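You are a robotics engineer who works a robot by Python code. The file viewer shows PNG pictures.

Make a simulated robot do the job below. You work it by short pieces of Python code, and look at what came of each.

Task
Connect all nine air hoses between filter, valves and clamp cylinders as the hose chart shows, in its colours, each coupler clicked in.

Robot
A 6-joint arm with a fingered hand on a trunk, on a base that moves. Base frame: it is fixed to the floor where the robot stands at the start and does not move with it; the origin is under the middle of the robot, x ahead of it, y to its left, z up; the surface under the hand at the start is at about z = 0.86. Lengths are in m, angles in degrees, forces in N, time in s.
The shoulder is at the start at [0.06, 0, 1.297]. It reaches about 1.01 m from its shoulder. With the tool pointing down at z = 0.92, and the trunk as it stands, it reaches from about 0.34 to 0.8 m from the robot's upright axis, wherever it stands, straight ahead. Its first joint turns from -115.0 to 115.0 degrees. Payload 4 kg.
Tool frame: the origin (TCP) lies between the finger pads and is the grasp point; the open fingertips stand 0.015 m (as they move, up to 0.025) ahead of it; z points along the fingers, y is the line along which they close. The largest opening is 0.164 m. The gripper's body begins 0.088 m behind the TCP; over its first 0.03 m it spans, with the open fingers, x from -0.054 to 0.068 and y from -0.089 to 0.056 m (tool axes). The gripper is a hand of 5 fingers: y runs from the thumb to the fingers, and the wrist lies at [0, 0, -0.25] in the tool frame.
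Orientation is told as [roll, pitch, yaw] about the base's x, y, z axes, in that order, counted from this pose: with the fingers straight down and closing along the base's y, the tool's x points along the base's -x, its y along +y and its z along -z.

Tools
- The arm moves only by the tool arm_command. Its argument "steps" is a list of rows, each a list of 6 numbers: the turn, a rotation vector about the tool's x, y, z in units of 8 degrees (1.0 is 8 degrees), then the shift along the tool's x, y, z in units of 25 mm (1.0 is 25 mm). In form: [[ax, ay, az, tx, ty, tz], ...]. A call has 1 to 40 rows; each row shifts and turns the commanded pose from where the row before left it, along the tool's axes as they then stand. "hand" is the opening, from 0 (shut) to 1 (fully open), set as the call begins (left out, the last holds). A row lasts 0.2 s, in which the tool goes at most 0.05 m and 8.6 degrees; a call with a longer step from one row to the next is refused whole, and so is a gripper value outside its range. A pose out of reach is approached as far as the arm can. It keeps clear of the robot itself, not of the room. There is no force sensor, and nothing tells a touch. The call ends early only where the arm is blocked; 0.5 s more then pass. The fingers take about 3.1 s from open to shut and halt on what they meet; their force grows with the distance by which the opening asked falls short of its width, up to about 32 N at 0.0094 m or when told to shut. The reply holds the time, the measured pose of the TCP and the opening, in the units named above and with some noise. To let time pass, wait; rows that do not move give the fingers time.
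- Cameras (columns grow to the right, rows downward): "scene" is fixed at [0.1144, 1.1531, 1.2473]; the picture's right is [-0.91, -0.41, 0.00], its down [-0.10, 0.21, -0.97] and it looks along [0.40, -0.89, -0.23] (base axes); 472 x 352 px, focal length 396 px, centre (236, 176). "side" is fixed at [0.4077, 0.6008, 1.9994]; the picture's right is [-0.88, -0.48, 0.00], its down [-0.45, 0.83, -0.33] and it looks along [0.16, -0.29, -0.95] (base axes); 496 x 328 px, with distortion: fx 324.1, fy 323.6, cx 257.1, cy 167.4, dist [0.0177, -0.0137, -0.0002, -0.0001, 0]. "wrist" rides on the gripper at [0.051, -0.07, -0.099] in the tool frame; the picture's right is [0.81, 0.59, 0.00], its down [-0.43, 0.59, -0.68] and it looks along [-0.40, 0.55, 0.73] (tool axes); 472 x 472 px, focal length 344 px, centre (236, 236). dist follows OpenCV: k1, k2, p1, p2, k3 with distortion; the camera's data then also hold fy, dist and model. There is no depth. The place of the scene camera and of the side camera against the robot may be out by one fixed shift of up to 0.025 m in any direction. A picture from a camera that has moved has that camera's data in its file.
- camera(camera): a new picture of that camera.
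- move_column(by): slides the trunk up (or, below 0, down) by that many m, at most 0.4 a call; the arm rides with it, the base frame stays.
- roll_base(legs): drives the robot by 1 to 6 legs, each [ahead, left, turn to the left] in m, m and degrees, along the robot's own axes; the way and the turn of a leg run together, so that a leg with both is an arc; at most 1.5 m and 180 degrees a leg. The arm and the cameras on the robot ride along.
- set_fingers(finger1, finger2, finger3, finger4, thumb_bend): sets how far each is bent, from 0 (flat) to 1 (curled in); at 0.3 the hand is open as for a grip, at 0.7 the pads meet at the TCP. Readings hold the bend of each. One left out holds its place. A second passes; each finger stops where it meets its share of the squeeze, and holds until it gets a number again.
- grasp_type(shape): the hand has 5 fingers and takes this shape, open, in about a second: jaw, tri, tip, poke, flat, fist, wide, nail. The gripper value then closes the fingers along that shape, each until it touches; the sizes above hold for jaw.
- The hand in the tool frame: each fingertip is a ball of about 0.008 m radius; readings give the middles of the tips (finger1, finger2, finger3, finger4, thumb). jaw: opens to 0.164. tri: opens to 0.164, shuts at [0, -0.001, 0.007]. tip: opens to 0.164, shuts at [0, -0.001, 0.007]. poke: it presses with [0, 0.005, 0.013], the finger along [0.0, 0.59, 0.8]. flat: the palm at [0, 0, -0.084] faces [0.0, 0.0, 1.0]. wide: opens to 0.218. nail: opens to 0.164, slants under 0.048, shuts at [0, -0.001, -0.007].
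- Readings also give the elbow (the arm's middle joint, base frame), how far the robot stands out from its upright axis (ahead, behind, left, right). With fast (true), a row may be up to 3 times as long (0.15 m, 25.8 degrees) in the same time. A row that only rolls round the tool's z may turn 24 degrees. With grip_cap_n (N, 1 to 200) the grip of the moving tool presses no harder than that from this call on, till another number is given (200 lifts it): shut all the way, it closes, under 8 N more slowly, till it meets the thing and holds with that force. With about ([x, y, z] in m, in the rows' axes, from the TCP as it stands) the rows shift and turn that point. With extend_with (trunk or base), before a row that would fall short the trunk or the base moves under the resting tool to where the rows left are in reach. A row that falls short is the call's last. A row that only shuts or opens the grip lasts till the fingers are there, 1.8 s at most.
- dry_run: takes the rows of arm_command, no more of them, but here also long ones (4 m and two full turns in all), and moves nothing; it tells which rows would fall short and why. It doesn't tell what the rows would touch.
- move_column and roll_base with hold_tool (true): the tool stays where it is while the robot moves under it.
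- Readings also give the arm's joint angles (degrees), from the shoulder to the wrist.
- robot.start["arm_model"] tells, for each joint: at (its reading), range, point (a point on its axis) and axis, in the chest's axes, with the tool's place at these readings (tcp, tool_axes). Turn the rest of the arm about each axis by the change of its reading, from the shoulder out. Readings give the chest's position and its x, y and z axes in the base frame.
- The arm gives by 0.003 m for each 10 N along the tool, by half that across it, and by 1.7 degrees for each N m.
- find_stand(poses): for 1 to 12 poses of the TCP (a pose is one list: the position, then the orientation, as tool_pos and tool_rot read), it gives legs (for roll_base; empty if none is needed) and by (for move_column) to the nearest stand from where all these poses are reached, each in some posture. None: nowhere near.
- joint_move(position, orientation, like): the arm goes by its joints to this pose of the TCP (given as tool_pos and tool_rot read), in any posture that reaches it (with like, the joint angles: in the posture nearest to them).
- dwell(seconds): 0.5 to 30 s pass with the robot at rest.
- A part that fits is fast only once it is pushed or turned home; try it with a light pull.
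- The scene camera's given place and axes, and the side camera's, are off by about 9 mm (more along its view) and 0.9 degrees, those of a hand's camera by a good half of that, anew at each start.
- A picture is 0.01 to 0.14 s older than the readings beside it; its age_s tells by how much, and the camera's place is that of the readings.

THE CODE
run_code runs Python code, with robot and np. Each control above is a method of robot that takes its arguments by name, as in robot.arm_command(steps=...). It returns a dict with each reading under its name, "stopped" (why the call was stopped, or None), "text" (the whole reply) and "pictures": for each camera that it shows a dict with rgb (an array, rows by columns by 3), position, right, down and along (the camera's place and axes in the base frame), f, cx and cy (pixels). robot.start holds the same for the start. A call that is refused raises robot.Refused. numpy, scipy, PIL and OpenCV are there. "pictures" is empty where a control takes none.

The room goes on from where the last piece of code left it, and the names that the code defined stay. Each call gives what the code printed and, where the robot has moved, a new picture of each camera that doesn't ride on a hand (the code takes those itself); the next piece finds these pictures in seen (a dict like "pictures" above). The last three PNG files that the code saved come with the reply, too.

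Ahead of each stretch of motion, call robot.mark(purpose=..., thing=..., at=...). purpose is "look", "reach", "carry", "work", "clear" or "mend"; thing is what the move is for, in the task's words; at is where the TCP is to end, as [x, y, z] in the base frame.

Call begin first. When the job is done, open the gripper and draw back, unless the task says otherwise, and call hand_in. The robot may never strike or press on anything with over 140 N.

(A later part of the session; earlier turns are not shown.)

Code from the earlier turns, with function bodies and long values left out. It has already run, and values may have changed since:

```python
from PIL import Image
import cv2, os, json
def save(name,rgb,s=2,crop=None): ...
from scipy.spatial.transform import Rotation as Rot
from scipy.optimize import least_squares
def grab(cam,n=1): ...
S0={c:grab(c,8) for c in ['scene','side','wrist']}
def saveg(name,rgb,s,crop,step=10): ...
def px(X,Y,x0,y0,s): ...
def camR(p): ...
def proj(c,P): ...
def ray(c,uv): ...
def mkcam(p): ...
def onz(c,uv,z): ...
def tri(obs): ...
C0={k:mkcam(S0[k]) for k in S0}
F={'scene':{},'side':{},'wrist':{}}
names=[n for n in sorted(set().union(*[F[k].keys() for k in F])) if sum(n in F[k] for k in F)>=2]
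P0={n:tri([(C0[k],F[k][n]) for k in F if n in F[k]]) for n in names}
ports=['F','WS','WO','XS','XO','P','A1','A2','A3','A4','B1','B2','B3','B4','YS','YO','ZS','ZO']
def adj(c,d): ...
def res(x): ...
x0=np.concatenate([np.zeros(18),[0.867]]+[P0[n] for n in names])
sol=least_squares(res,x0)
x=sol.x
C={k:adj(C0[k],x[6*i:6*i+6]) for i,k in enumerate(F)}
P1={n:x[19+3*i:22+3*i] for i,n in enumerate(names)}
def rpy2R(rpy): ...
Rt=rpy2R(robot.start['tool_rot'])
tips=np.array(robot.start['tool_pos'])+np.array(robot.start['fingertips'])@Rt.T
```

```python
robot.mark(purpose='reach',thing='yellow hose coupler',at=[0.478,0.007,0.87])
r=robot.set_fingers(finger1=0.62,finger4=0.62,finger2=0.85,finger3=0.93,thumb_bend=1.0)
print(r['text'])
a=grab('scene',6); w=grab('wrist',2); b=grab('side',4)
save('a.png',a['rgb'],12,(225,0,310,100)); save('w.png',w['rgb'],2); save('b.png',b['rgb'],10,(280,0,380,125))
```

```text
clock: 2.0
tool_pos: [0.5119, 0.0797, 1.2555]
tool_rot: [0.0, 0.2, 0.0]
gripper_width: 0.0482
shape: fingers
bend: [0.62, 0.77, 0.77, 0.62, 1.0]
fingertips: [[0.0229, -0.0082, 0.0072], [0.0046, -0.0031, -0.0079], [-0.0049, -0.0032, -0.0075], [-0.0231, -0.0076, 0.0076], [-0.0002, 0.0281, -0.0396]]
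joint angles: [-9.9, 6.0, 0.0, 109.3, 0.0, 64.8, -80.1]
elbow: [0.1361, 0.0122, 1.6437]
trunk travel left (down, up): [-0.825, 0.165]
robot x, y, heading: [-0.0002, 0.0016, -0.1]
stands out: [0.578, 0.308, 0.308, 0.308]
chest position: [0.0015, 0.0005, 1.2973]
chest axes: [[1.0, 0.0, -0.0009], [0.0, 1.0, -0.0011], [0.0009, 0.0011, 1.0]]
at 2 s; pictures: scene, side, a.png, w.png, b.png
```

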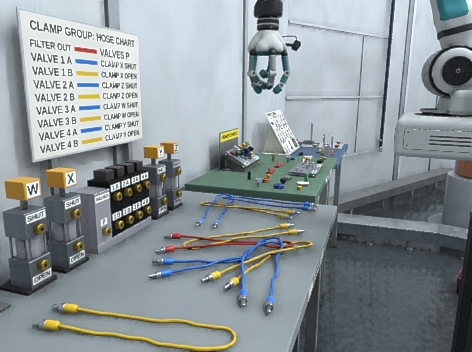

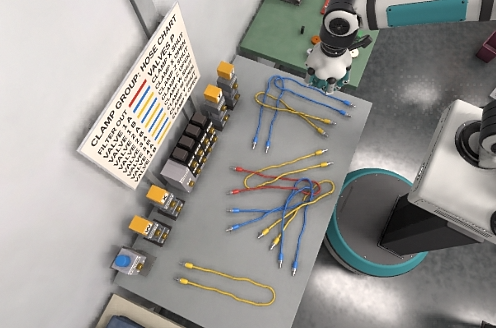

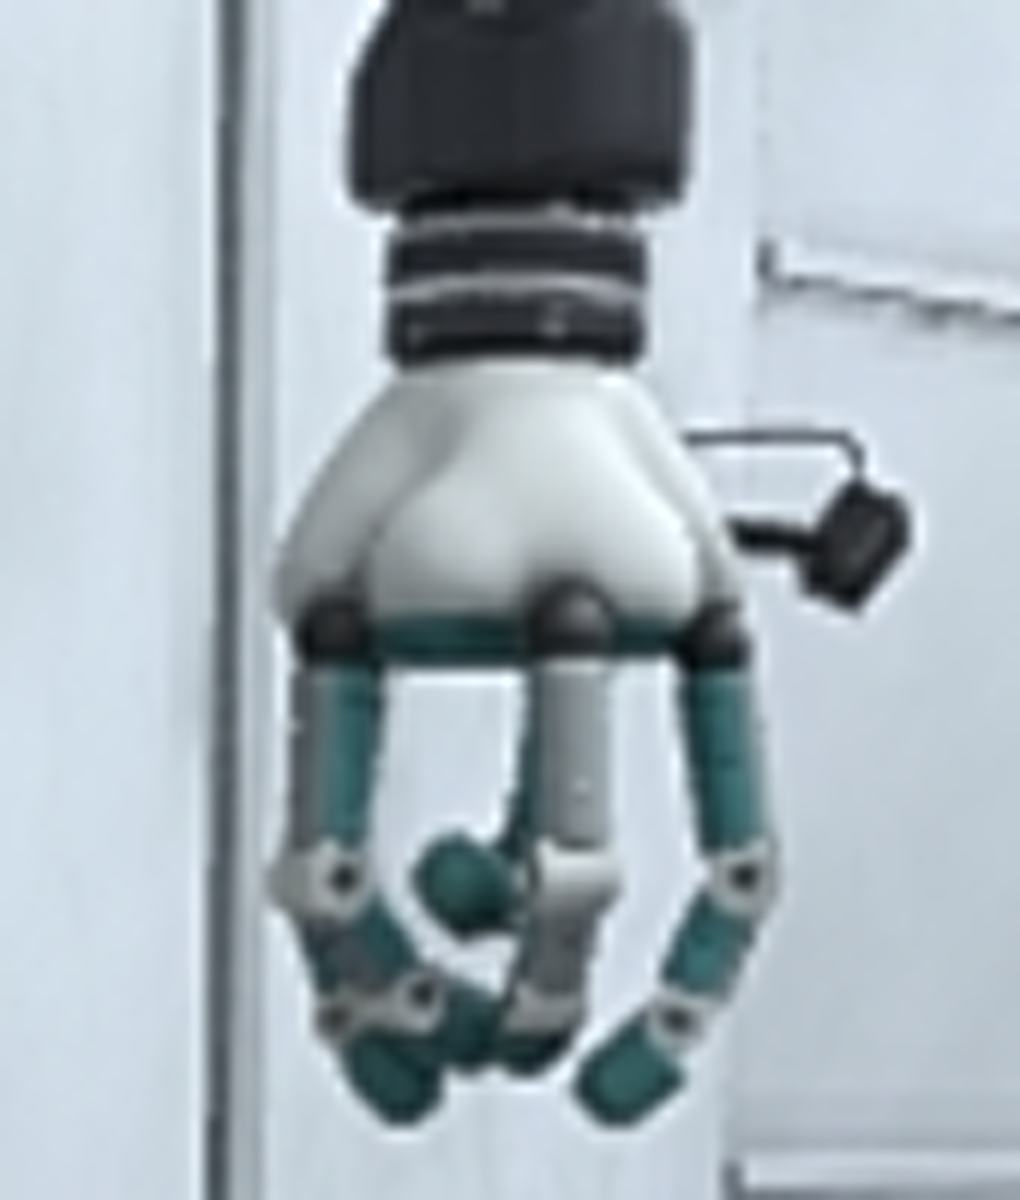

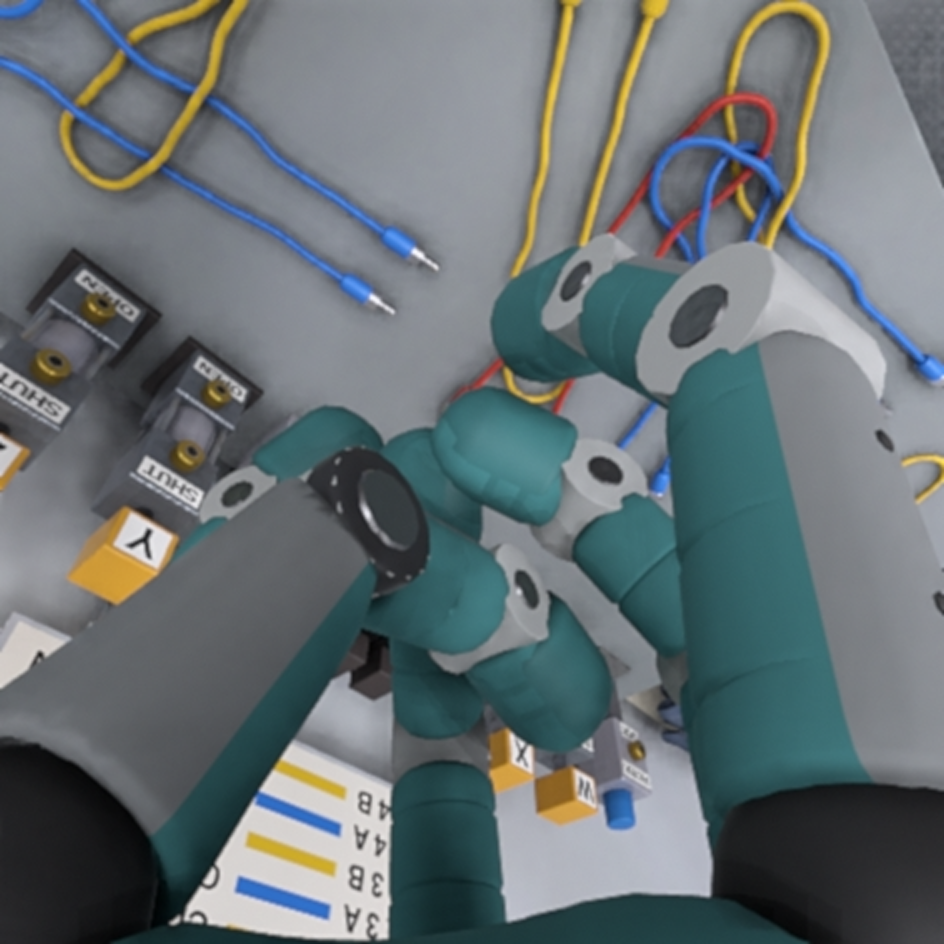

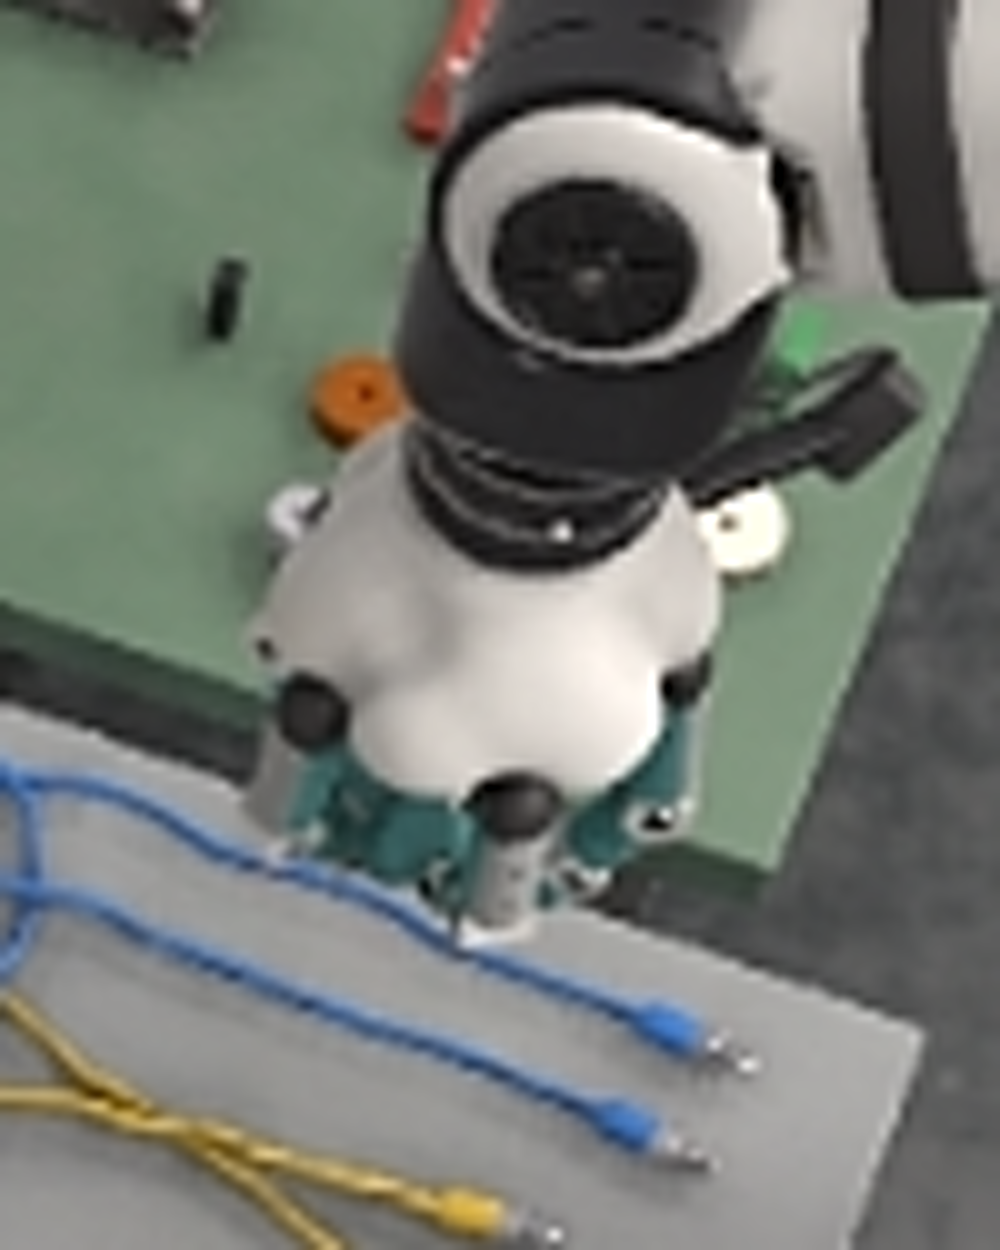

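```python
r=robot.set_fingers(finger2=0.65,finger3=0.65,thumb_bend=0.56); print(r['bend'],r['fingertips'])
r=robot.set_fingers(finger1=1.0); print(r['bend'],r['fingertips'])
r=robot.set_fingers(finger4=0.84); print(r['text'])
a=grab('scene',6); w=grab('wrist',2); b=grab('side',4)
save('a.png',a['rgb'],12,(225,0,310,100)); save('w.png',w['rgb'],2)
```

```text
[0.62, 0.65, 0.65, 0.62, 0.58] [[0.0229, -0.0082, 0.0072], [0.0107, 0.015, 0.0053], [-0.0109, 0.0148, 0.0073], [-0.0231, -0.0076, 0.0076], [-0.0003, -0.0221, -0.001]]
[0.92, 0.65, 0.65, 0.62, 0.56] [[-0.0189, 0.0056, -0.0306], [0.0107, 0.015, 0.0053], [-0.0109, 0.0148, 0.0073], [-0.0231, -0.0076, 0.0076], [-0.0004, -0.0366, 0.0068]]
clock: 5.7
tool_pos: [0.512, 0.0798, 1.2554]
tool_rot: [0.0, 0.2, 0.0]
gripper_width: 0.0564
shape: fingers
bend: [1.0, 0.65, 0.65, 0.82, 0.56]
fingertips: [[-0.0205, 0.0071, -0.0464], [0.0107, 0.015, 0.0053], [-0.0109, 0.0148, 0.0073], [0.009, 0.0034, -0.0124], [-0.0004, -0.0366, 0.0068]]
joint angles: [-9.9, 6.0, 0.0, 109.3, -0.1, 64.8, -80.1]
elbow: [0.1355, 0.0126, 1.6451]
trunk travel left (down, up): [-0.825, 0.165]
robot x, y, heading: [-0.0002, 0.0016, -0.1]
stands out: [0.57, 0.308, 0.308, 0.308]
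chest position: [0.0016, 0.0005, 1.2973]
chest axes: [[1.0, 0.0, -0.001], [0.0, 1.0, -0.0011], [0.001, 0.0011, 1.0]]
at 6 s; pictures: scene, side, a.png, w.png
```

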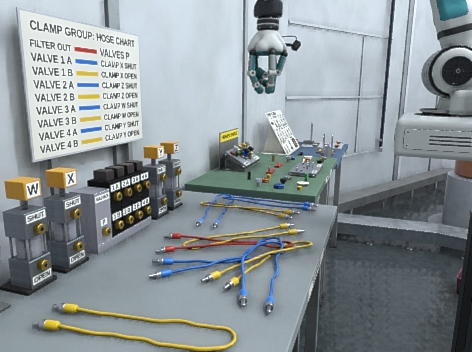

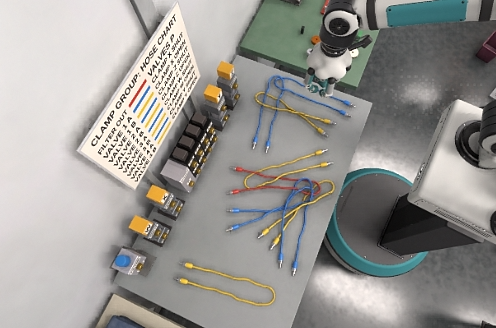

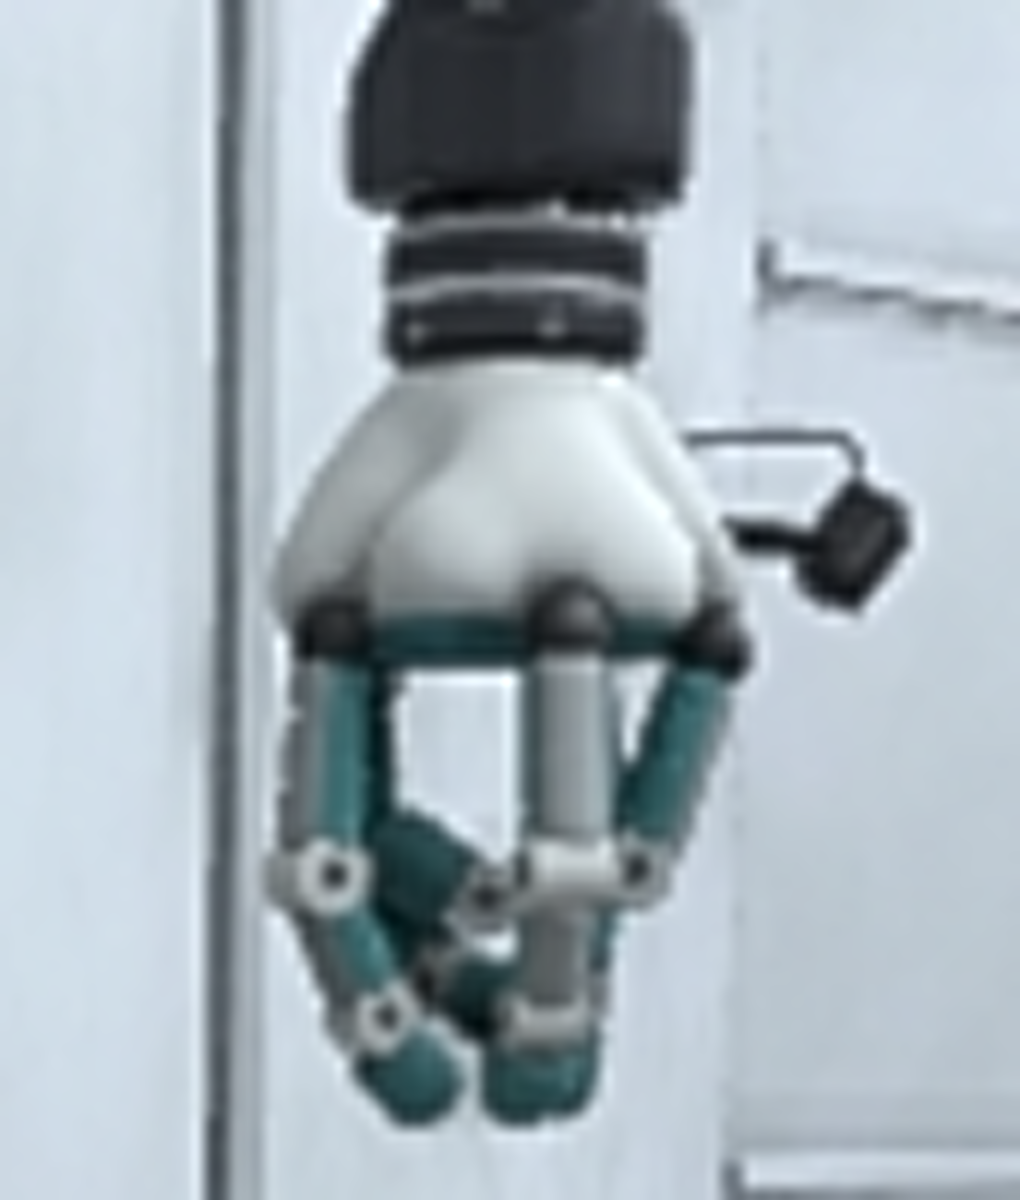

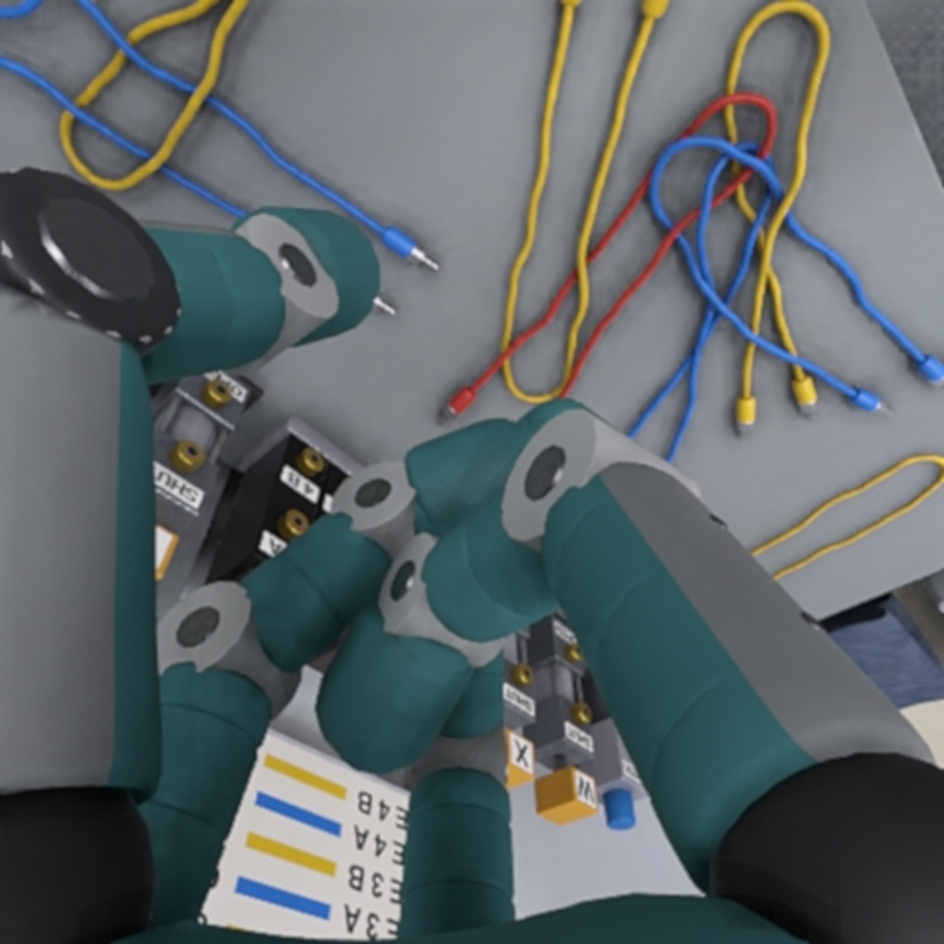

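```python
pp=np.array([robot.camera(camera='wrist')['pictures']['wrist']['position'] for i in range(8)]); print(pp)
AM=robot.start['arm_model']
q_at=np.array(AM['at']); JP=np.array(AM['point']); JA=np.array(AM['axis']); JR=np.array(AM['range'])
TA=np.array(AM['tool_axes']).T; U,_,V=np.linalg.svd(TA); TA=U@V
def fk(q,chest):
    R=np.eye(3); t=np.zeros(3); pts=[]
    for i in range(7):
        pts.append(R@JP[i]+t+chest)
        if i==2: continue
        a=JA[i]/np.linalg.norm(JA[i]); Ri=Rot.from_rotvec(a*np.radians(q[i]-q_at[i])).as_matrix()
        t=t+R@(JP[i]-Ri@JP[i]); R=R@Ri
    return R@np.array(AM['tcp'])+t+chest, R@TA, pts
idx=[0,1,3,4,5,6]
def ik(p,R,chest,q0):
    def f(x):
        q=np.zeros(7); q[idx]=x; pp,RR,_=fk(q,chest)
        return np.concatenate([(pp-p)*300,np.degrees(Rot.from_matrix(RR@R.T).as_rotvec())])
    s=least_squares(f,np.array(q0,float)[idx],method='lm'); q=np.zeros(7); q[idx]=s.x
    return q,np.linalg.norm(s.fun)
def Rz(a): return Rot.from_euler('z',a,degrees=True).as_matrix()
def Ry(a): return Rot.from_euler('y',a,degrees=True).as_matrix()
def Rx(a): return Rot.from_euler('x',a,degrees=True).as_matrix()
TH=28.
def graspR(head,th=TH,roll=0.):
    # plug frame: x = nose, y = left, z = up.  tool x -> nose side, thumb on the left
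    return Rz(head)@Rx(roll)@Ry(-th)@np.diag([1.,-1,-1])
print(graspR(0).round(2))
heads=dict(Ya1=20,Ya2=20,Yb1=65,Yb2=80,Bb1=115,Bb2=110,Ba1=28,Ba2=50,R1=18,R2=42,Bc1=105,Bc2=105,Yc1=228,Yc2=220,Yd1=195,Yd2=165,Bd1=180,Bd2=180)
P1['Bd1']=onz(C['side'],F['side']['Bd1'],0.857); P1['Bd2']=onz(C['side'],F['side']['Bd2'],0.857)
def table(chest):
    for n in ports+list(heads):
        if n in heads: p=P1[n]+[0,0,0.01]; h=heads[n]
        else: p=P1[n]-0.02*np.array([.9957,.092,0])+[0,0,0.01]; h=5.3
        j1=-np.degrees(np.arctan2(p[1]-chest[1],p[0]-chest[0]-0.06))
        q,e=ik(p,graspR(h),chest,[j1,40,0,70,0,50,90-h-j1])
        print(n,q.round(0),round(e,2))
table(np.array([-0.03,0.32,1.297]))
print(robot.dry_run(steps=[[0,0,1,2,0,0]]))
```

```text
[[0.4615 0.0111 1.3547]
 [0.4615 0.0111 1.3547]
 [0.4615 0.0111 1.3547]
 [0.4615 0.0111 1.3547]
 [0.4615 0.0111 1.3547]
 [0.4615 0.0111 1.3547]
 [0.4615 0.0111 1.3547]
 [0.4615 0.0111 1.3547]]
[[ 0.88  0.    0.47]
 [ 0.   -1.    0.  ]
 [ 0.47  0.   -0.88]]
F [-35.  73.   0.  45. -22.  39. 134.] 0.0
WS [-27.  63.   0.  65. -22.  28. 129.] 0.0
WO [-27.  72.   0.  60. -25.  24. 132.] 0.0
XS [-19.  58.   0.  74. -18.  21. 118.] 0.0
XO [-18.  67.   0.  70. -22.  17. 123.] 0.0
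P [-10.  65.   0.  74.  -9.  13. 103.] 0.0
A1 [-5. 56.  0. 79.  0. 17. 89.] 0.0
A2 [-1. 56.  0. 79.  7. 18. 79.] 0.0
A3 [ 3. 57.  0. 77. 13. 19. 70.] 0.0
A4 [ 8. 58.  0. 75. 17. 21. 63.] 0.0
B1 [-5. 65.  0. 75.  1. 12. 89.] 0.0
B2 [-1. 65.  0. 74.  9. 13. 77.] 0.0
B3 [ 3. 66.  0. 73. 16. 14. 66.] 0.0
B4 [ 7. 67.  0. 70. 21. 16. 58.] 0.0
YS [16. 62.  0. 66. 22. 27. 52.] 0.0
YO [16. 71.  0. 61. 25. 23. 48.] 0.0
ZS [23. 70.  0. 50. 22. 36. 46.] 0.0
ZO [23. 80.  0. 43. 24. 34. 45.] 0.0
Ya1 [-32.  68.   0.  76. 146. -10. -46.] 0.0
Ya2 [-37.  71.   0.  71. 146. -14. -42.] 0.0
Yb1 [ -4.  53.   0. 119. -77. -25. 108.] 0.0
Yb2 [ -5.  52.   0. 122. -87. -27. 104.] 0.0
Bb1 [ -11.   53.    0.  116.  418.   32. -429.] 0.0
Bb2 [-12.  51.   0. 126.  76.  29. -83.] 0.0
Ba1 [ -8.  57.   0. 105. -50. -12. 122.] 0.0
Ba2 [-10.  57.   0. 104. -80. -18. 133.] 0.0
R1 [  6.  61.   0.  92. -92. -11. 161.] 0.0
R2 [   2.   60.    0.   95. -101.  -19.  152.] 0.0
Bc1 [ 22. 100.   0.  12.  22.  86. -41.] 0.67
Bc2 [ 24.  81.   0.  48.  23.  71. -50.] 0.0
Yc1 [  16.   59.    0.   99.  -39.   43. -120.] 0.0
Yc2 [  14.   57.    0.  105.  -35.   42. -113.] 0.0
Yd1 [  31.   73.    0.   66.  -22.   64. -122.] 0.0
Yd2 [  31.   75.    0.   62.   -8.   71. -102.] 0.0
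Bd1 [  42.   85.    0.   40.  -19.   77. -124.] 0.0
Bd2 [  39.   77.    0.   56.  -18.   70. -119.] 0.0
{'stopped': None, 'text': 'every row is in reach\nfingertips at the last pose, as now bent (base frame): [[0.483, 0.084, 1.301], [0.453, 0.096, 1.249], [0.475, 0.093, 1.248], [0.452, 0.084, 1.268], [0.457, 0.043, 1.248]]', 'every row is in reach': '', 'fingertips at the last pose, as now bent (base frame)': [[0.483, 0.084, 1.301], [0.453, 0.096, 1.249], [0.475, 0.093, 1.248], [0.452, 0.084, 1.268], [0.457, 0.043, 1.248]], 'pictures': {}}
at 6 s; pictures: scene, side
```

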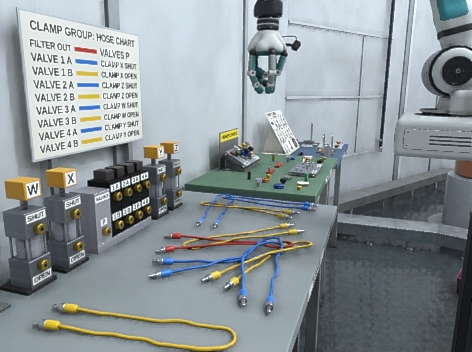

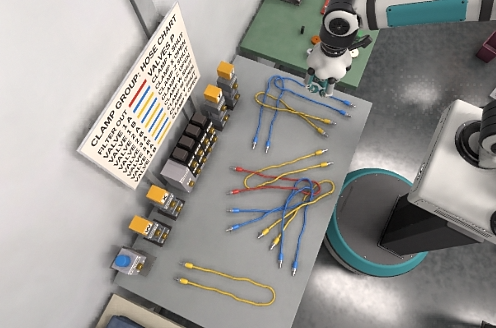

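```python
from scipy.spatial.transform import Slerp
class St: pass
G=St(); G.last=r; G.p=np.array(r['tool_pos']); G.R=rpy2R(r['tool_rot']); G.log=[]; G.views=[]
def meas(r=None):
    r=r or G.last
    return np.array(r['tool_pos']),rpy2R(r['tool_rot'])
def plan(wps,v=0.035,w=7.5,smooth=0,p0=None,R0=None,ease=True):
    # wps: list of (p,R); returns list of poses, one for each row
    ps=[G.p if p0 is None else p0]+[np.array(a[0],float) for a in wps]; Rs=[G.R if R0 is None else R0]+[a[1] for a in wps]
    P=[ps[0]];Q=[Rot.from_matrix(Rs[0]).as_quat()]
    for i in range(len(wps)):
        vv=wps[i][2] if len(wps[i])>2 else v
        d=np.linalg.norm(ps[i+1]-ps[i]); a=np.degrees(Rot.from_matrix(Rs[i].T@Rs[i+1]).magnitude())
        n=max(1,int(np.ceil(10*max(d/vv,a/w))))
        sl=Slerp([0,1],Rot.from_matrix([Rs[i],Rs[i+1]]))
        for k in range(1,n+1):
            P.append(ps[i]+(ps[i+1]-ps[i])*k/n); q=sl(k/n).as_quat(); Q.append(q if q@Q[-1]>0 else -q)
    X=np.hstack([P,Q])
    if smooth:
        m=int(smooth*10); X=np.vstack([X[:1]]*m+[X]+[X[-1:]]*m)
        X=np.stack([np.convolve(X[:,j],np.ones(m+1)/(m+1),'valid') for j in range(7)],1)
    n=int(np.ceil((len(X)-1)/10)); out=[]
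    for k in range(1,n+1):
        s=k*(len(X)-1)/n; i=min(int(s),len(X)-2); x=X[i]+(X[i+1]-X[i])*(s-i)
        out.append((x[:3],Rot.from_quat(x[3:]).as_matrix()))
    return out
def rows(poses):
    p,R=G.p,G.R; out=[]
    for pp,RR in poses:
        out.append(list(np.degrees(Rot.from_matrix(R.T@RR).as_rotvec())/8)+list(R.T@(pp-p)/0.025)); p,R=pp,RR
    return [[float(v) for v in a] for a in out]
def sim(poses,show=True):
    q=np.array(G.last['joint angles']); ch=np.array(G.last['chest position']); A=np.array(G.last['chest axes']).T; Qs=[];E=[]
    for p,R in poses:
        q,e=ik(A.T@(p-ch),A.T@R,np.zeros(3),q); Qs.append(q);E.append(e)
    Qs=np.array(Qs)
    if show: print('rows',len(poses),'min',Qs.min(0).round(0),'max',Qs.max(0).round(0),'end',Qs[-1].round(0),'err',round(max(E),2),'maxstep',np.abs(np.diff(np.vstack([G.last['joint angles'],Qs]),axis=0)).max().round(1))
    return Qs,max(E)
def run(poses,quiet=False,**kw):
    while poses:
        part,poses=poses[:40],poses[40:]
        r=robot.arm_command(steps=rows(part),**kw); G.last=r; G.p,G.R=part[-1]
        p,R=meas(r); G.log.append((G.p,G.R,r['tool_pos'],r['tool_rot'],r['fingertips']))
        if not quiet or r['stopped']:
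            print('t',r['clock'],'stopped',r['stopped'],'pos',r['tool_pos'],'err mm',((p-G.p)*1000).round(1),'deg',np.degrees(Rot.from_matrix(R@G.R.T).as_rotvec()).round(1),'q',r['joint angles'])
        if r['stopped']:
            print(r['text']); G.p,G.R=p,R; return r
    return r
def heading(c,uv_s,uv_t,z=0.857):
    a=onz(c,uv_s,z); b=onz(c,uv_t,z); return a,np.degrees(np.arctan2(*(b-a)[[1,0]])),np.linalg.norm(b-a)
print(heading(C['side'],px(698,453,240,65,8),px(772,468,240,65,8)))
print(heading(C['side'],px(646,524,240,65,8),px(706,574,240,65,8)))
pg=P1['Yd1']; Rg=graspR(196)
pre=pg-Rg@np.array([0,-0.008,0.011+0.06])
ps=plan([(pre,Rg)],smooth=2); sim(ps); print(robot.dry_run(steps=rows(ps))['text'])
robot.mark(purpose='reach',thing='yellow hose coupler',at=[float(v) for v in pre])
r=run(ps); print(r['text'])
w=grab('wrist',3); G.views.append((w,r)); save('w.png',w['rgb'],2.5)
print({a:b for a,b in w.items() if a!='rgb'})
```

```text
(array([ 0.47138776, -0.03997696,  0.857     ]), np.float64(-164.7885249064073), np.float64(0.036587380426344))
(array([0.47737391, 0.00703038, 0.857     ]), np.float64(164.05982394283802), np.float64(0.038352733244751996))
rows 13 min [-10.   7.   0.  94.  -8.  57. -99.] max [ -1.  55.   0. 110.   0.  64. -81.] end [ -1.  55.   0.  94.  -8.  59. -99.] err 0.0 maxstep 5.3
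every row is in reach
fingertips at the last pose, as now bent (base frame): [[0.538, -0.005, 0.951], [0.487, -0.012, 0.919], [0.505, -0.006, 0.908], [0.499, -0.02, 0.936], [0.51, -0.059, 0.913]]
t 8.6 stopped None pos [0.5035, -0.0231, 0.9195] err mm [ 1.5 -0.5 -0.4] deg [ 0.2 -0.1 -0.2] q [-0.8, 54.8, 0.0, 94.0, -8.1, 58.3, -99.1]
clock: 8.6
tool_pos: [0.5035, -0.0231, 0.9195]
tool_rot: [0.2, 27.8, 15.9]
gripper_width: 0.0565
shape: fingers
bend: [1.0, 0.65, 0.65, 0.84, 0.56]
fingertips: [[-0.0207, 0.0069, -0.0461], [0.0107, 0.015, 0.0053], [-0.0109, 0.0148, 0.0073], [0.0119, 0.0034, -0.0161], [-0.0004, -0.0366, 0.0068]]
joint angles: [-0.8, 54.8, 0.0, 94.0, -8.1, 58.3, -99.1]
elbow: [0.3723, 0.0052, 1.4685]
joints allow a turn about the tool's z of: [270.0, -70.0]
trunk travel left (down, up): [-0.825, 0.165]
robot x, y, heading: [-0.0002, 0.0016, -0.1]
stands out: [0.673, 0.308, 0.308, 0.308]
chest position: [0.003, 0.0012, 1.2971]
chest axes: [[1.0, 0.0, -0.0019], [0.0, 1.0, -0.0008], [0.0019, 0.0008, 1.0]]
{'position': array([ 0.523 , -0.0884,  1.0316]), 'right': array([-0.8491,  0.3687,  0.3783]), 'down': array([0.5088, 0.7635, 0.3977]), 'along': array([-0.1422,  0.5301, -0.8359]), 'f': 344.5, 'cx': 236.0, 'cy': 236.0, 'age_s': 0.047}
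at 9 s; pictures: scene, side, w.png
```

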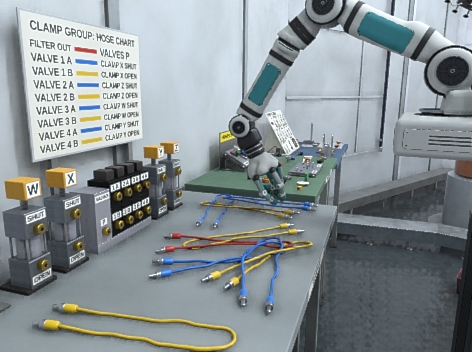

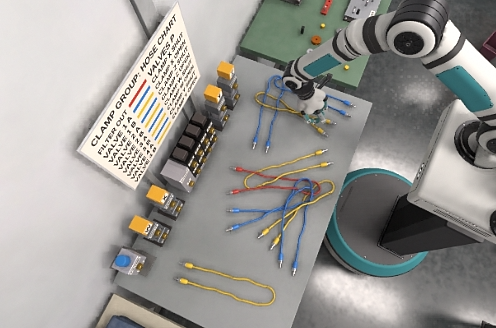

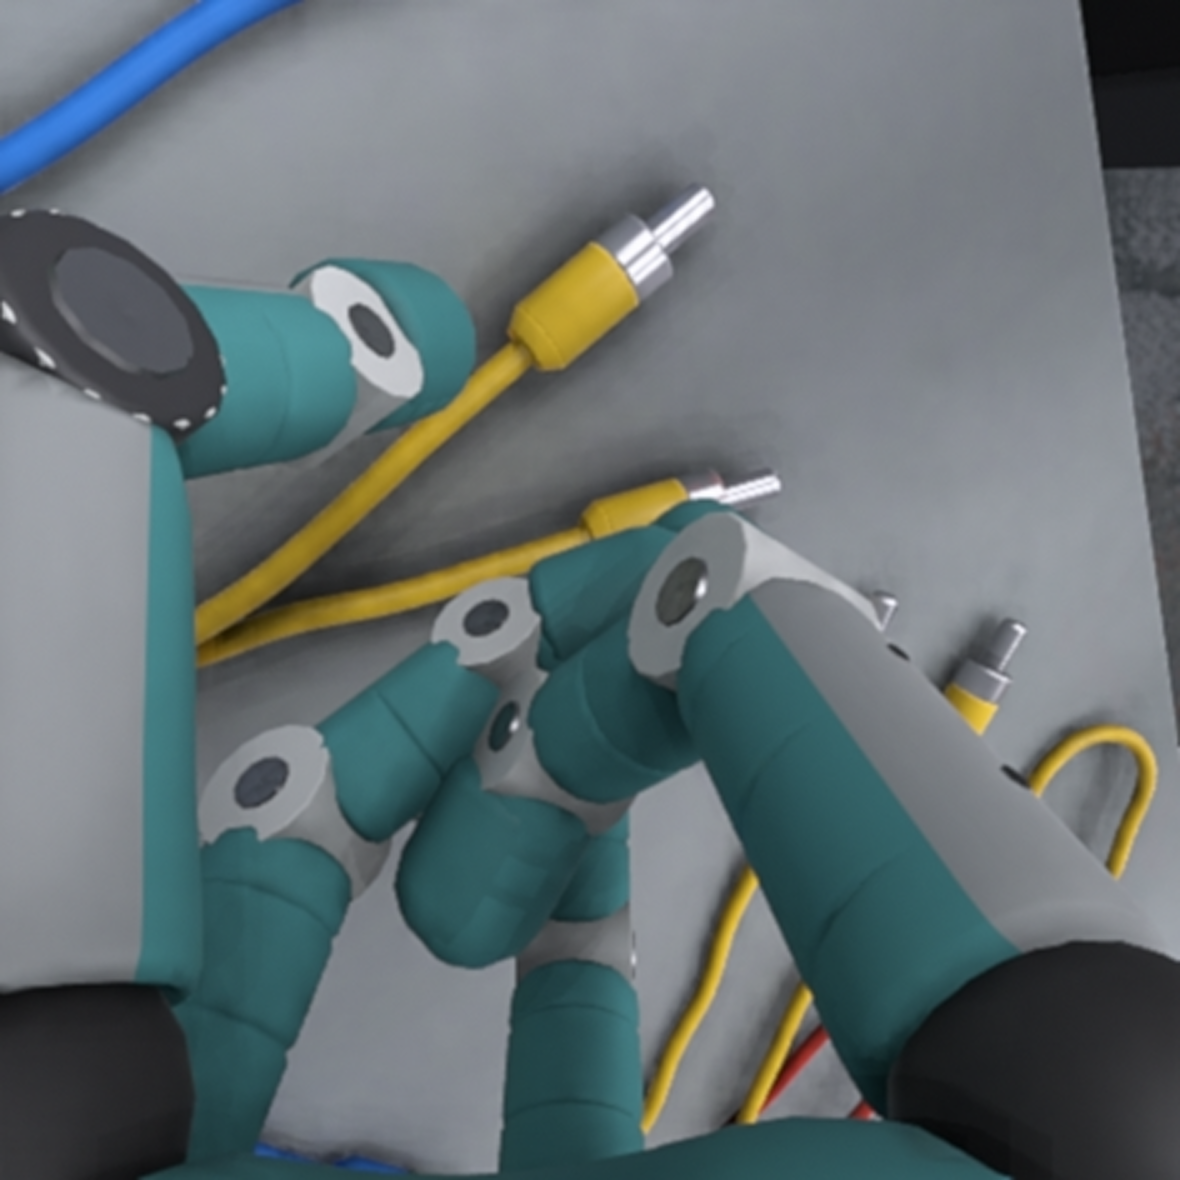

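```python
def mount(w,r):
    p,R=meas(r); c=mkcam(w); return R.T@(c['t']-p),R.T@c['R']
for ww,rr in [(robot.start['pictures']['wrist'],robot.start),G.views[-1]]:
    t,R=mount(ww,rr); print(t.round(4),R.T.round(4))
c=mkcam(w); print(G.R.T@(c['t']-G.p),(G.R.T@c['R']).T.round(4))
for z in [0.85,0.857,0.865]:
    print(z,[onz(c,px(*uv,0,0,2.5),z).round(4) for uv in [(577,308),(618,271),(653,243),(707,197),(775,482),(1015,627)]])
save('a.png',w['rgb'],10,(195,65,300,160))
print(r['pictures'].keys())
```

```text
[ 0.0531 -0.0687 -0.0987] [[ 0.8087  0.5882  0.0025]
 [-0.431   0.5955 -0.678 ]
 [-0.4003  0.5472  0.7351]]
[ 0.0515 -0.0678 -0.0998] [[ 0.8094  0.5872  0.0011]
 [-0.4324  0.5973 -0.6755]
 [-0.3974  0.5462  0.7374]]
[ 0.05060801 -0.0690167  -0.09964733] [[ 0.8085  0.5885  0.0014]
 [-0.4309  0.5937 -0.6795]
 [-0.4008  0.5488  0.7336]]
0.85 [array([ 0.4676, -0.0369,  0.85  ]), array([ 0.4559, -0.0398,  0.85  ]), array([ 0.4462, -0.0415,  0.85  ]), array([ 0.4309, -0.0447,  0.85  ]), array([0.4352, 0.0277, 0.85  ]), array([0.3679, 0.1259, 0.85  ])]
0.857 [array([ 0.4698, -0.0389,  0.857 ]), array([ 0.4585, -0.0416,  0.857 ]), array([ 0.4491, -0.0433,  0.857 ]), array([ 0.4344, -0.0464,  0.857 ]), array([0.4386, 0.0233, 0.857 ]), array([0.3739, 0.1177, 0.857 ])]
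0.865 [array([ 0.4722, -0.0412,  0.865 ]), array([ 0.4615, -0.0438,  0.865 ]), array([ 0.4525, -0.0453,  0.865 ]), array([ 0.4385, -0.0483,  0.865 ]), array([0.4425, 0.0182, 0.865 ]), array([0.3807, 0.1082, 0.865 ])]
dict_keys([])
at 9 s; pictures: a.png
```

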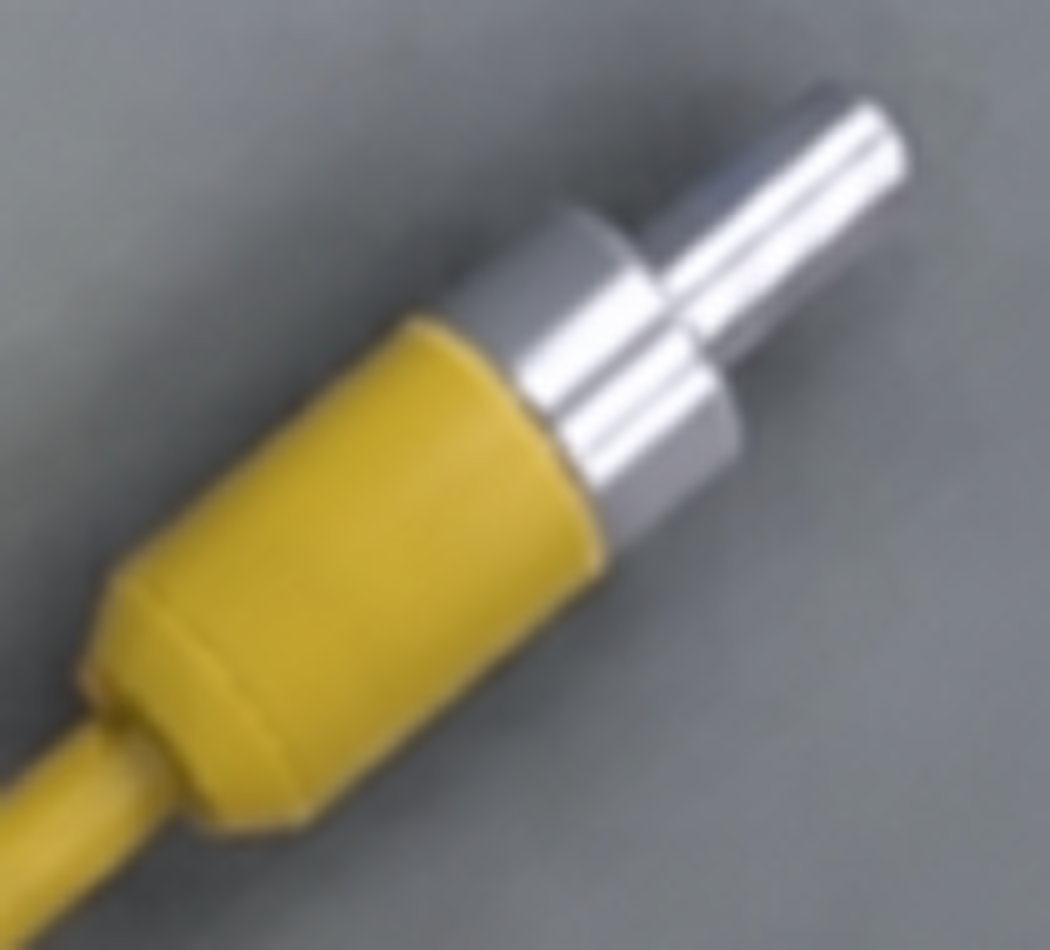

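```python
from scipy.ndimage import map_coordinates, gaussian_filter
PL=dict(rs=0.008,rc=0.0075,rn=0.0035,s_rear=-0.024,r_rear=0.005,s_ch=-0.020,s_col=0.010,s_tip=0.0245)
def colmap(rgb,col):
    f=rgb.astype(np.float32); R,Gc,B=f[...,0],f[...,1],f[...,2]
    if col=='y': return np.minimum(R,Gc*1.25)-B
    if col=='b': return B-np.maximum(Gc*1.0,R)-0.0*R
    if col=='r': return R-np.maximum(Gc,B)
def sil_pts(c,o,d,s,r,sg):
    P=o+np.outer(s,d); v=c['t']-P; vp=v-np.outer(v@d,d); L=np.linalg.norm(vp,axis=1,keepdims=True); e1=vp/L; e2=np.cross(d,e1)
    ca=np.asarray(r).reshape(-1,1)/L; n=ca*e1+sg*np.sqrt(1-ca**2)*e2
    return P+np.asarray(r).reshape(-1,1)*n,n
def arc_pts(c,o,d,s,r,ang):
    P=o+s*d; v=c['t']-P; vp=v-(v@d)*d; e1=vp/np.linalg.norm(vp); e2=np.cross(d,e1)
    return P+r*(np.outer(np.cos(ang),e1)+np.outer(np.sin(ang),e2))
def contour(c,o,d,pl=None):
    pl=pl or PL; Ps=[];Ns=[];K=[]
    def add(P,N,k): Ps.append(P);Ns.append(np.broadcast_to(N,P.shape));K.extend([k]*len(P))
    for sg in (1,-1):
        add(*sil_pts(c,o,d,np.linspace(pl['s_ch']+.0015,-0.0015,14),np.full(14,pl['rs']),sg),'s')
        add(*sil_pts(c,o,d,np.linspace(0.002,pl['s_col']-0.001,6),np.full(6,pl['rc']),sg),'c')
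        add(*sil_pts(c,o,d,np.linspace(pl['s_col']+0.004,pl['s_tip']-0.001,8),np.full(8,pl['rn']),sg),'n')
        P,n=sil_pts(c,o,d,np.linspace(pl['s_rear']+.001,pl['s_ch']-.001,3),np.linspace(pl['r_rear']+.00075,pl['rs']-.00075,3),sg); add(P,0.8*n-0.6*d,'h')
    a=np.radians(np.linspace(-65,65,15)); add(arc_pts(c,o,d,0,pl['rs']-0.0002,a),d,'f')
    front=(c['t']-(o+pl['s_col']*d))@d>0
    a=np.radians(np.concatenate([np.linspace(-68,-38,4),np.linspace(38,68,4)])); add(arc_pts(c,o,d,pl['s_col'],pl['rc'],a+(np.pi if front else 0)),d,'e')
    front=(c['t']-(o+pl['s_tip']*d))@d>0
    a=np.radians(np.linspace(-45,45,6)); add(arc_pts(c,o,d,pl['s_tip'],pl['rn'],a+(np.pi if front else 0)),d,'t')
    P=np.vstack(Ps);N=np.vstack(Ns); uv=proj(c,P); n=proj(c,P+1e-4*N)-uv; n/=np.linalg.norm(n,axis=1,keepdims=True)
    return uv,n,np.array(K)
def samp(im,uv): return map_coordinates(im,[uv[...,1]-0.5,uv[...,0]-0.5],order=1,mode='nearest')
def find_edges(rgb,col,uv,n,K,rng,use):
    cm=colmap(rgb,col); f=rgb.astype(np.float32); gray=f.mean(2); teal=(f[...,1]-f[...,0]>22)&(f[...,1]>f[...,2]-14)
    t=np.arange(-rng-2.5,rng+2.51,0.25); Q=uv[:,None]+t[None,:,None]*n[:,None]
    A=samp(cm,Q); Gy=samp(np.log(np.minimum(gray,190)+20),Q); T=samp(teal.astype(np.float32),Q)
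    pts=np.zeros_like(uv); W=np.zeros(len(uv)); m=10
    for i in range(len(uv)):
        if K[i] not in use: continue
        if K[i] in 'sfh':
            a=A[i]; g=a[:-2*m]-a[2*m:]; g2=-(a[m+2:len(a)-m+2]-a[m-2:len(a)-m-2]); j=np.argmax(g2+0.2*g)+m
            hi=a[j-m+2]; lo=a[j+m-2]
            if hi-lo<22 or hi<28: continue
            mid=(hi+lo)/2; k=j-m+2+np.argmax(a[j-m+2:j+m]<mid); tt=t[k-1]+0.25*(a[k-1]-mid)/(a[k-1]-a[k]+1e-6)
            if T[i,j:j+m].max()>0.5: W[i]=0.15
            else: W[i]=1
        else:
            a=Gy[i]; g=np.abs(a[m+3:len(a)-m+3]-a[m-3:len(a)-m-3]); j=np.argmax(g*np.exp(-0.5*(t[m:-m]/(rng*1.0))**2))
            if g[j]<0.05 or j==0 or j==len(g)-1 or T[i,j:j+2*m].max()>0.5: continue
            tt=t[j+m]; W[i]=0.5 if K[i] in 'cn' else 0.7
        pts[i]=uv[i]+tt*n[i]
    return pts,W
def hd(h,p=0.): h,p=np.radians([h,p]); return np.array([np.cos(h)*np.cos(p),np.sin(h)*np.cos(p),np.sin(p)])
def fit_plug(rgb,c,col,x0,prior,sig,rngs=(7,5,3,2,1.5,1.5),metal=True,verbose=True,extra=None):
    # x = sleeve-front point (3), heading, pitch (deg)
    x=np.array(x0,float); sc=np.array([1e-3,1e-3,1e-3,1,1])
    for rng in rngs:
        uv,n,K=contour(c,x[:3],hd(x[3],x[4])); pts,W=find_edges(rgb,col,uv,n,K,rng,'sfhcnet' if (rng<=2 and metal) else 'sfh')
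        def f(y):
            y=y*sc; u,nn,_=contour(c,y[:3],hd(y[3],y[4])); e=((u-pts)*nn).sum(1)*W/0.4
            e=e/np.sqrt(np.sqrt(1+(e/(1.0*max(1,rng/2)))**2)) if rng>2 else e/np.sqrt(1+(e/2.0)**2)
            return np.concatenate([e,(y-prior)/sig]+([extra(y)] if extra else []))
        s=least_squares(f,x/sc); x=s.x*sc
    u,nn,_=contour(c,x[:3],hd(x[3],x[4])); e=((u-pts)*nn).sum(1)
    if verbose: print('fit',x[:3].round(4),x[3:].round(1),{k:(int((W[K==k]>0.2).sum()),round(float(np.median(e[(K==k)&(W>0.2)])),2) if (W[K==k]>0.2).any() else None) for k in 'sfhcnet'},'sd',np.sqrt(np.diag(np.linalg.inv(s.jac.T@s.jac))).round(2))
    return x
def overlay(name,rgb,pts,s=7,crop=None,pad=25,cols=[(255,0,0),(0,255,0),(255,0,255),(0,255,255)]):
    allp=np.vstack(pts)
    if crop is None: crop=(max(0,int(allp[:,0].min()-pad)),max(0,int(allp[:,1].min()-pad)),min(rgb.shape[1],int(allp[:,0].max()+pad)),min(rgb.shape[0],int(allp[:,1].max()+pad)))
    x0,y0,x1,y1=crop; im=cv2.resize(np.ascontiguousarray(rgb[y0:y1,x0:x1]),None,fx=s,fy=s,interpolation=cv2.INTER_CUBIC)
    for i,P in enumerate(pts):
        for u in np.atleast_2d(P): cv2.circle(im,(int((u[0]-x0)*s),int((u[1]-y0)*s)),2 if s>4 else 1,cols[i%4],-1)
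    if name: Image.fromarray(im).save(name); print(name,'crop',crop,'s',s)
    return im
c=mkcam(w)
x0=np.array([0.4585,-0.0416,0.857,191,0.])
x=fit_plug(w['rgb'],c,'y',x0,x0,np.array([.02,.02,.005,20,2]))
overlay('a.png',w['rgb'],[contour(c,x[:3],hd(*x[3:]))[0]],s=8)
```

```text
fit [ 0.4578 -0.0401  0.8518] [192.4   1.4] {'s': (28, 0.07), 'f': (15, -0.03), 'h': (6, -1.21), 'c': (12, -0.38), 'n': (16, 0.42), 'e': (8, -0.0), 't': (0, None)} sd [0.33 0.21 0.8  0.35 0.97]
a.png crop (181, 50, 309, 171) s 8
at 9 s; pictures: a.png
```

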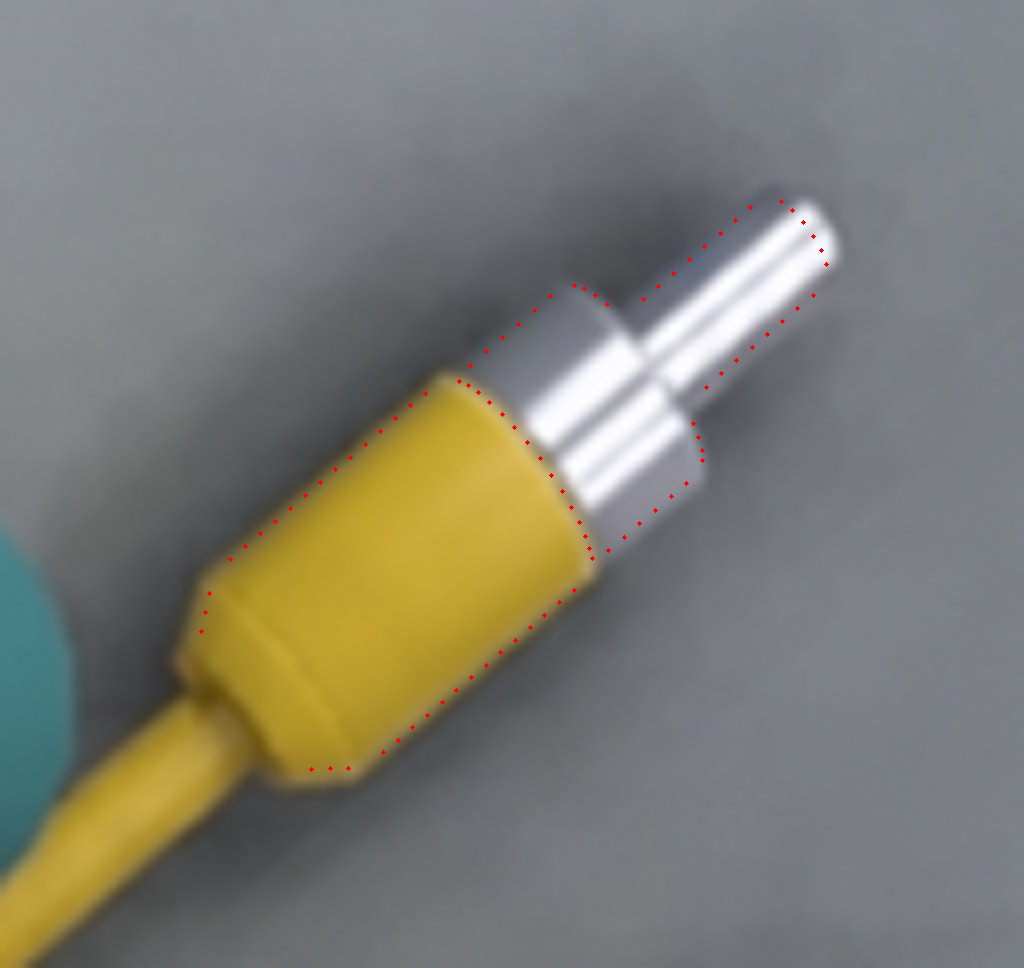

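```python
PL.update(s_ch=-0.0208,s_rear=-0.025,s_tip=0.0256,rc=0.0077,rn=0.0033)
x1=fit_plug(w['rgb'],c,'y',x,x,np.array([.02,.02,.01,20,2]))
ROLL=-5.
REF=np.array([0,-0.005,0.007])   # tool point that is put over the sleeve middle
def grasp_pose(o,h,zref,sg=-0.010):
    R=graspR(h,TH,ROLL); p=np.array([o[0],o[1],0])+sg*hd(h)+[0,0,zref]
    return p-R@REF,R
pg,Rg=grasp_pose([0.4585,-0.0416],192,0.861)
print((np.array(G.last['fingertips'])@Rg.T+pg).round(4))
pre=pg-Rg[:,2]*0.025
ps=plan([(pre,Rg)],v=0.015,smooth=1); r=run(ps)
w=grab('wrist',3); G.views.append((w,r)); c=mkcam(w)
print(mount(w,r)[0].round(4),(G.R.T@(c['t']-G.p)).round(4))
x2=fit_plug(w['rgb'],c,'y',x1,x1,np.array([.02,.02,.01,20,2]))
overlay('a.png',w['rgb'],[contour(c,x2[:3],hd(*x2[3:]))[0]],s=6,pad=40)
```

```text
fit [ 0.458  -0.0403  0.8523] [192.8   1.8] {'s': (28, 0.14), 'f': (15, -0.13), 'h': (6, -0.29), 'c': (12, -0.13), 'n': (16, 0.36), 'e': (8, 0.16), 't': (5, -0.19)} sd [0.24 0.15 0.56 0.25 0.59]
[[ 0.5088 -0.0221  0.8991]
 [ 0.4558 -0.0224  0.8692]
 [ 0.4734 -0.0178  0.8574]
 [ 0.4673 -0.0335  0.8876]
 [ 0.4753 -0.0702  0.8582]]
t 9.9 stopped None pos [0.4847, -0.0343, 0.8882] err mm [ 2.2 -0.4 -1.4] deg [ 0.  -0.3 -0.2] q [3.2, 57.9, 0.0, 94.7, -3.2, 55.3, -103.8]
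[ 0.0514 -0.0679 -0.0988] [ 0.0497 -0.0688 -0.0983]
fit [ 0.4607 -0.0383  0.8554] [192.8   1.4] {'s': (28, 0.18), 'f': (15, -0.08), 'h': (6, -0.24), 'c': (12, -0.63), 'n': (16, 0.38), 'e': (8, 0.38), 't': (6, -0.49)} sd [0.13 0.18 0.36 0.3  0.5 ]
a.png crop (154, 72, 326, 244) s 6
at 10 s; pictures: scene, side, a.png
```

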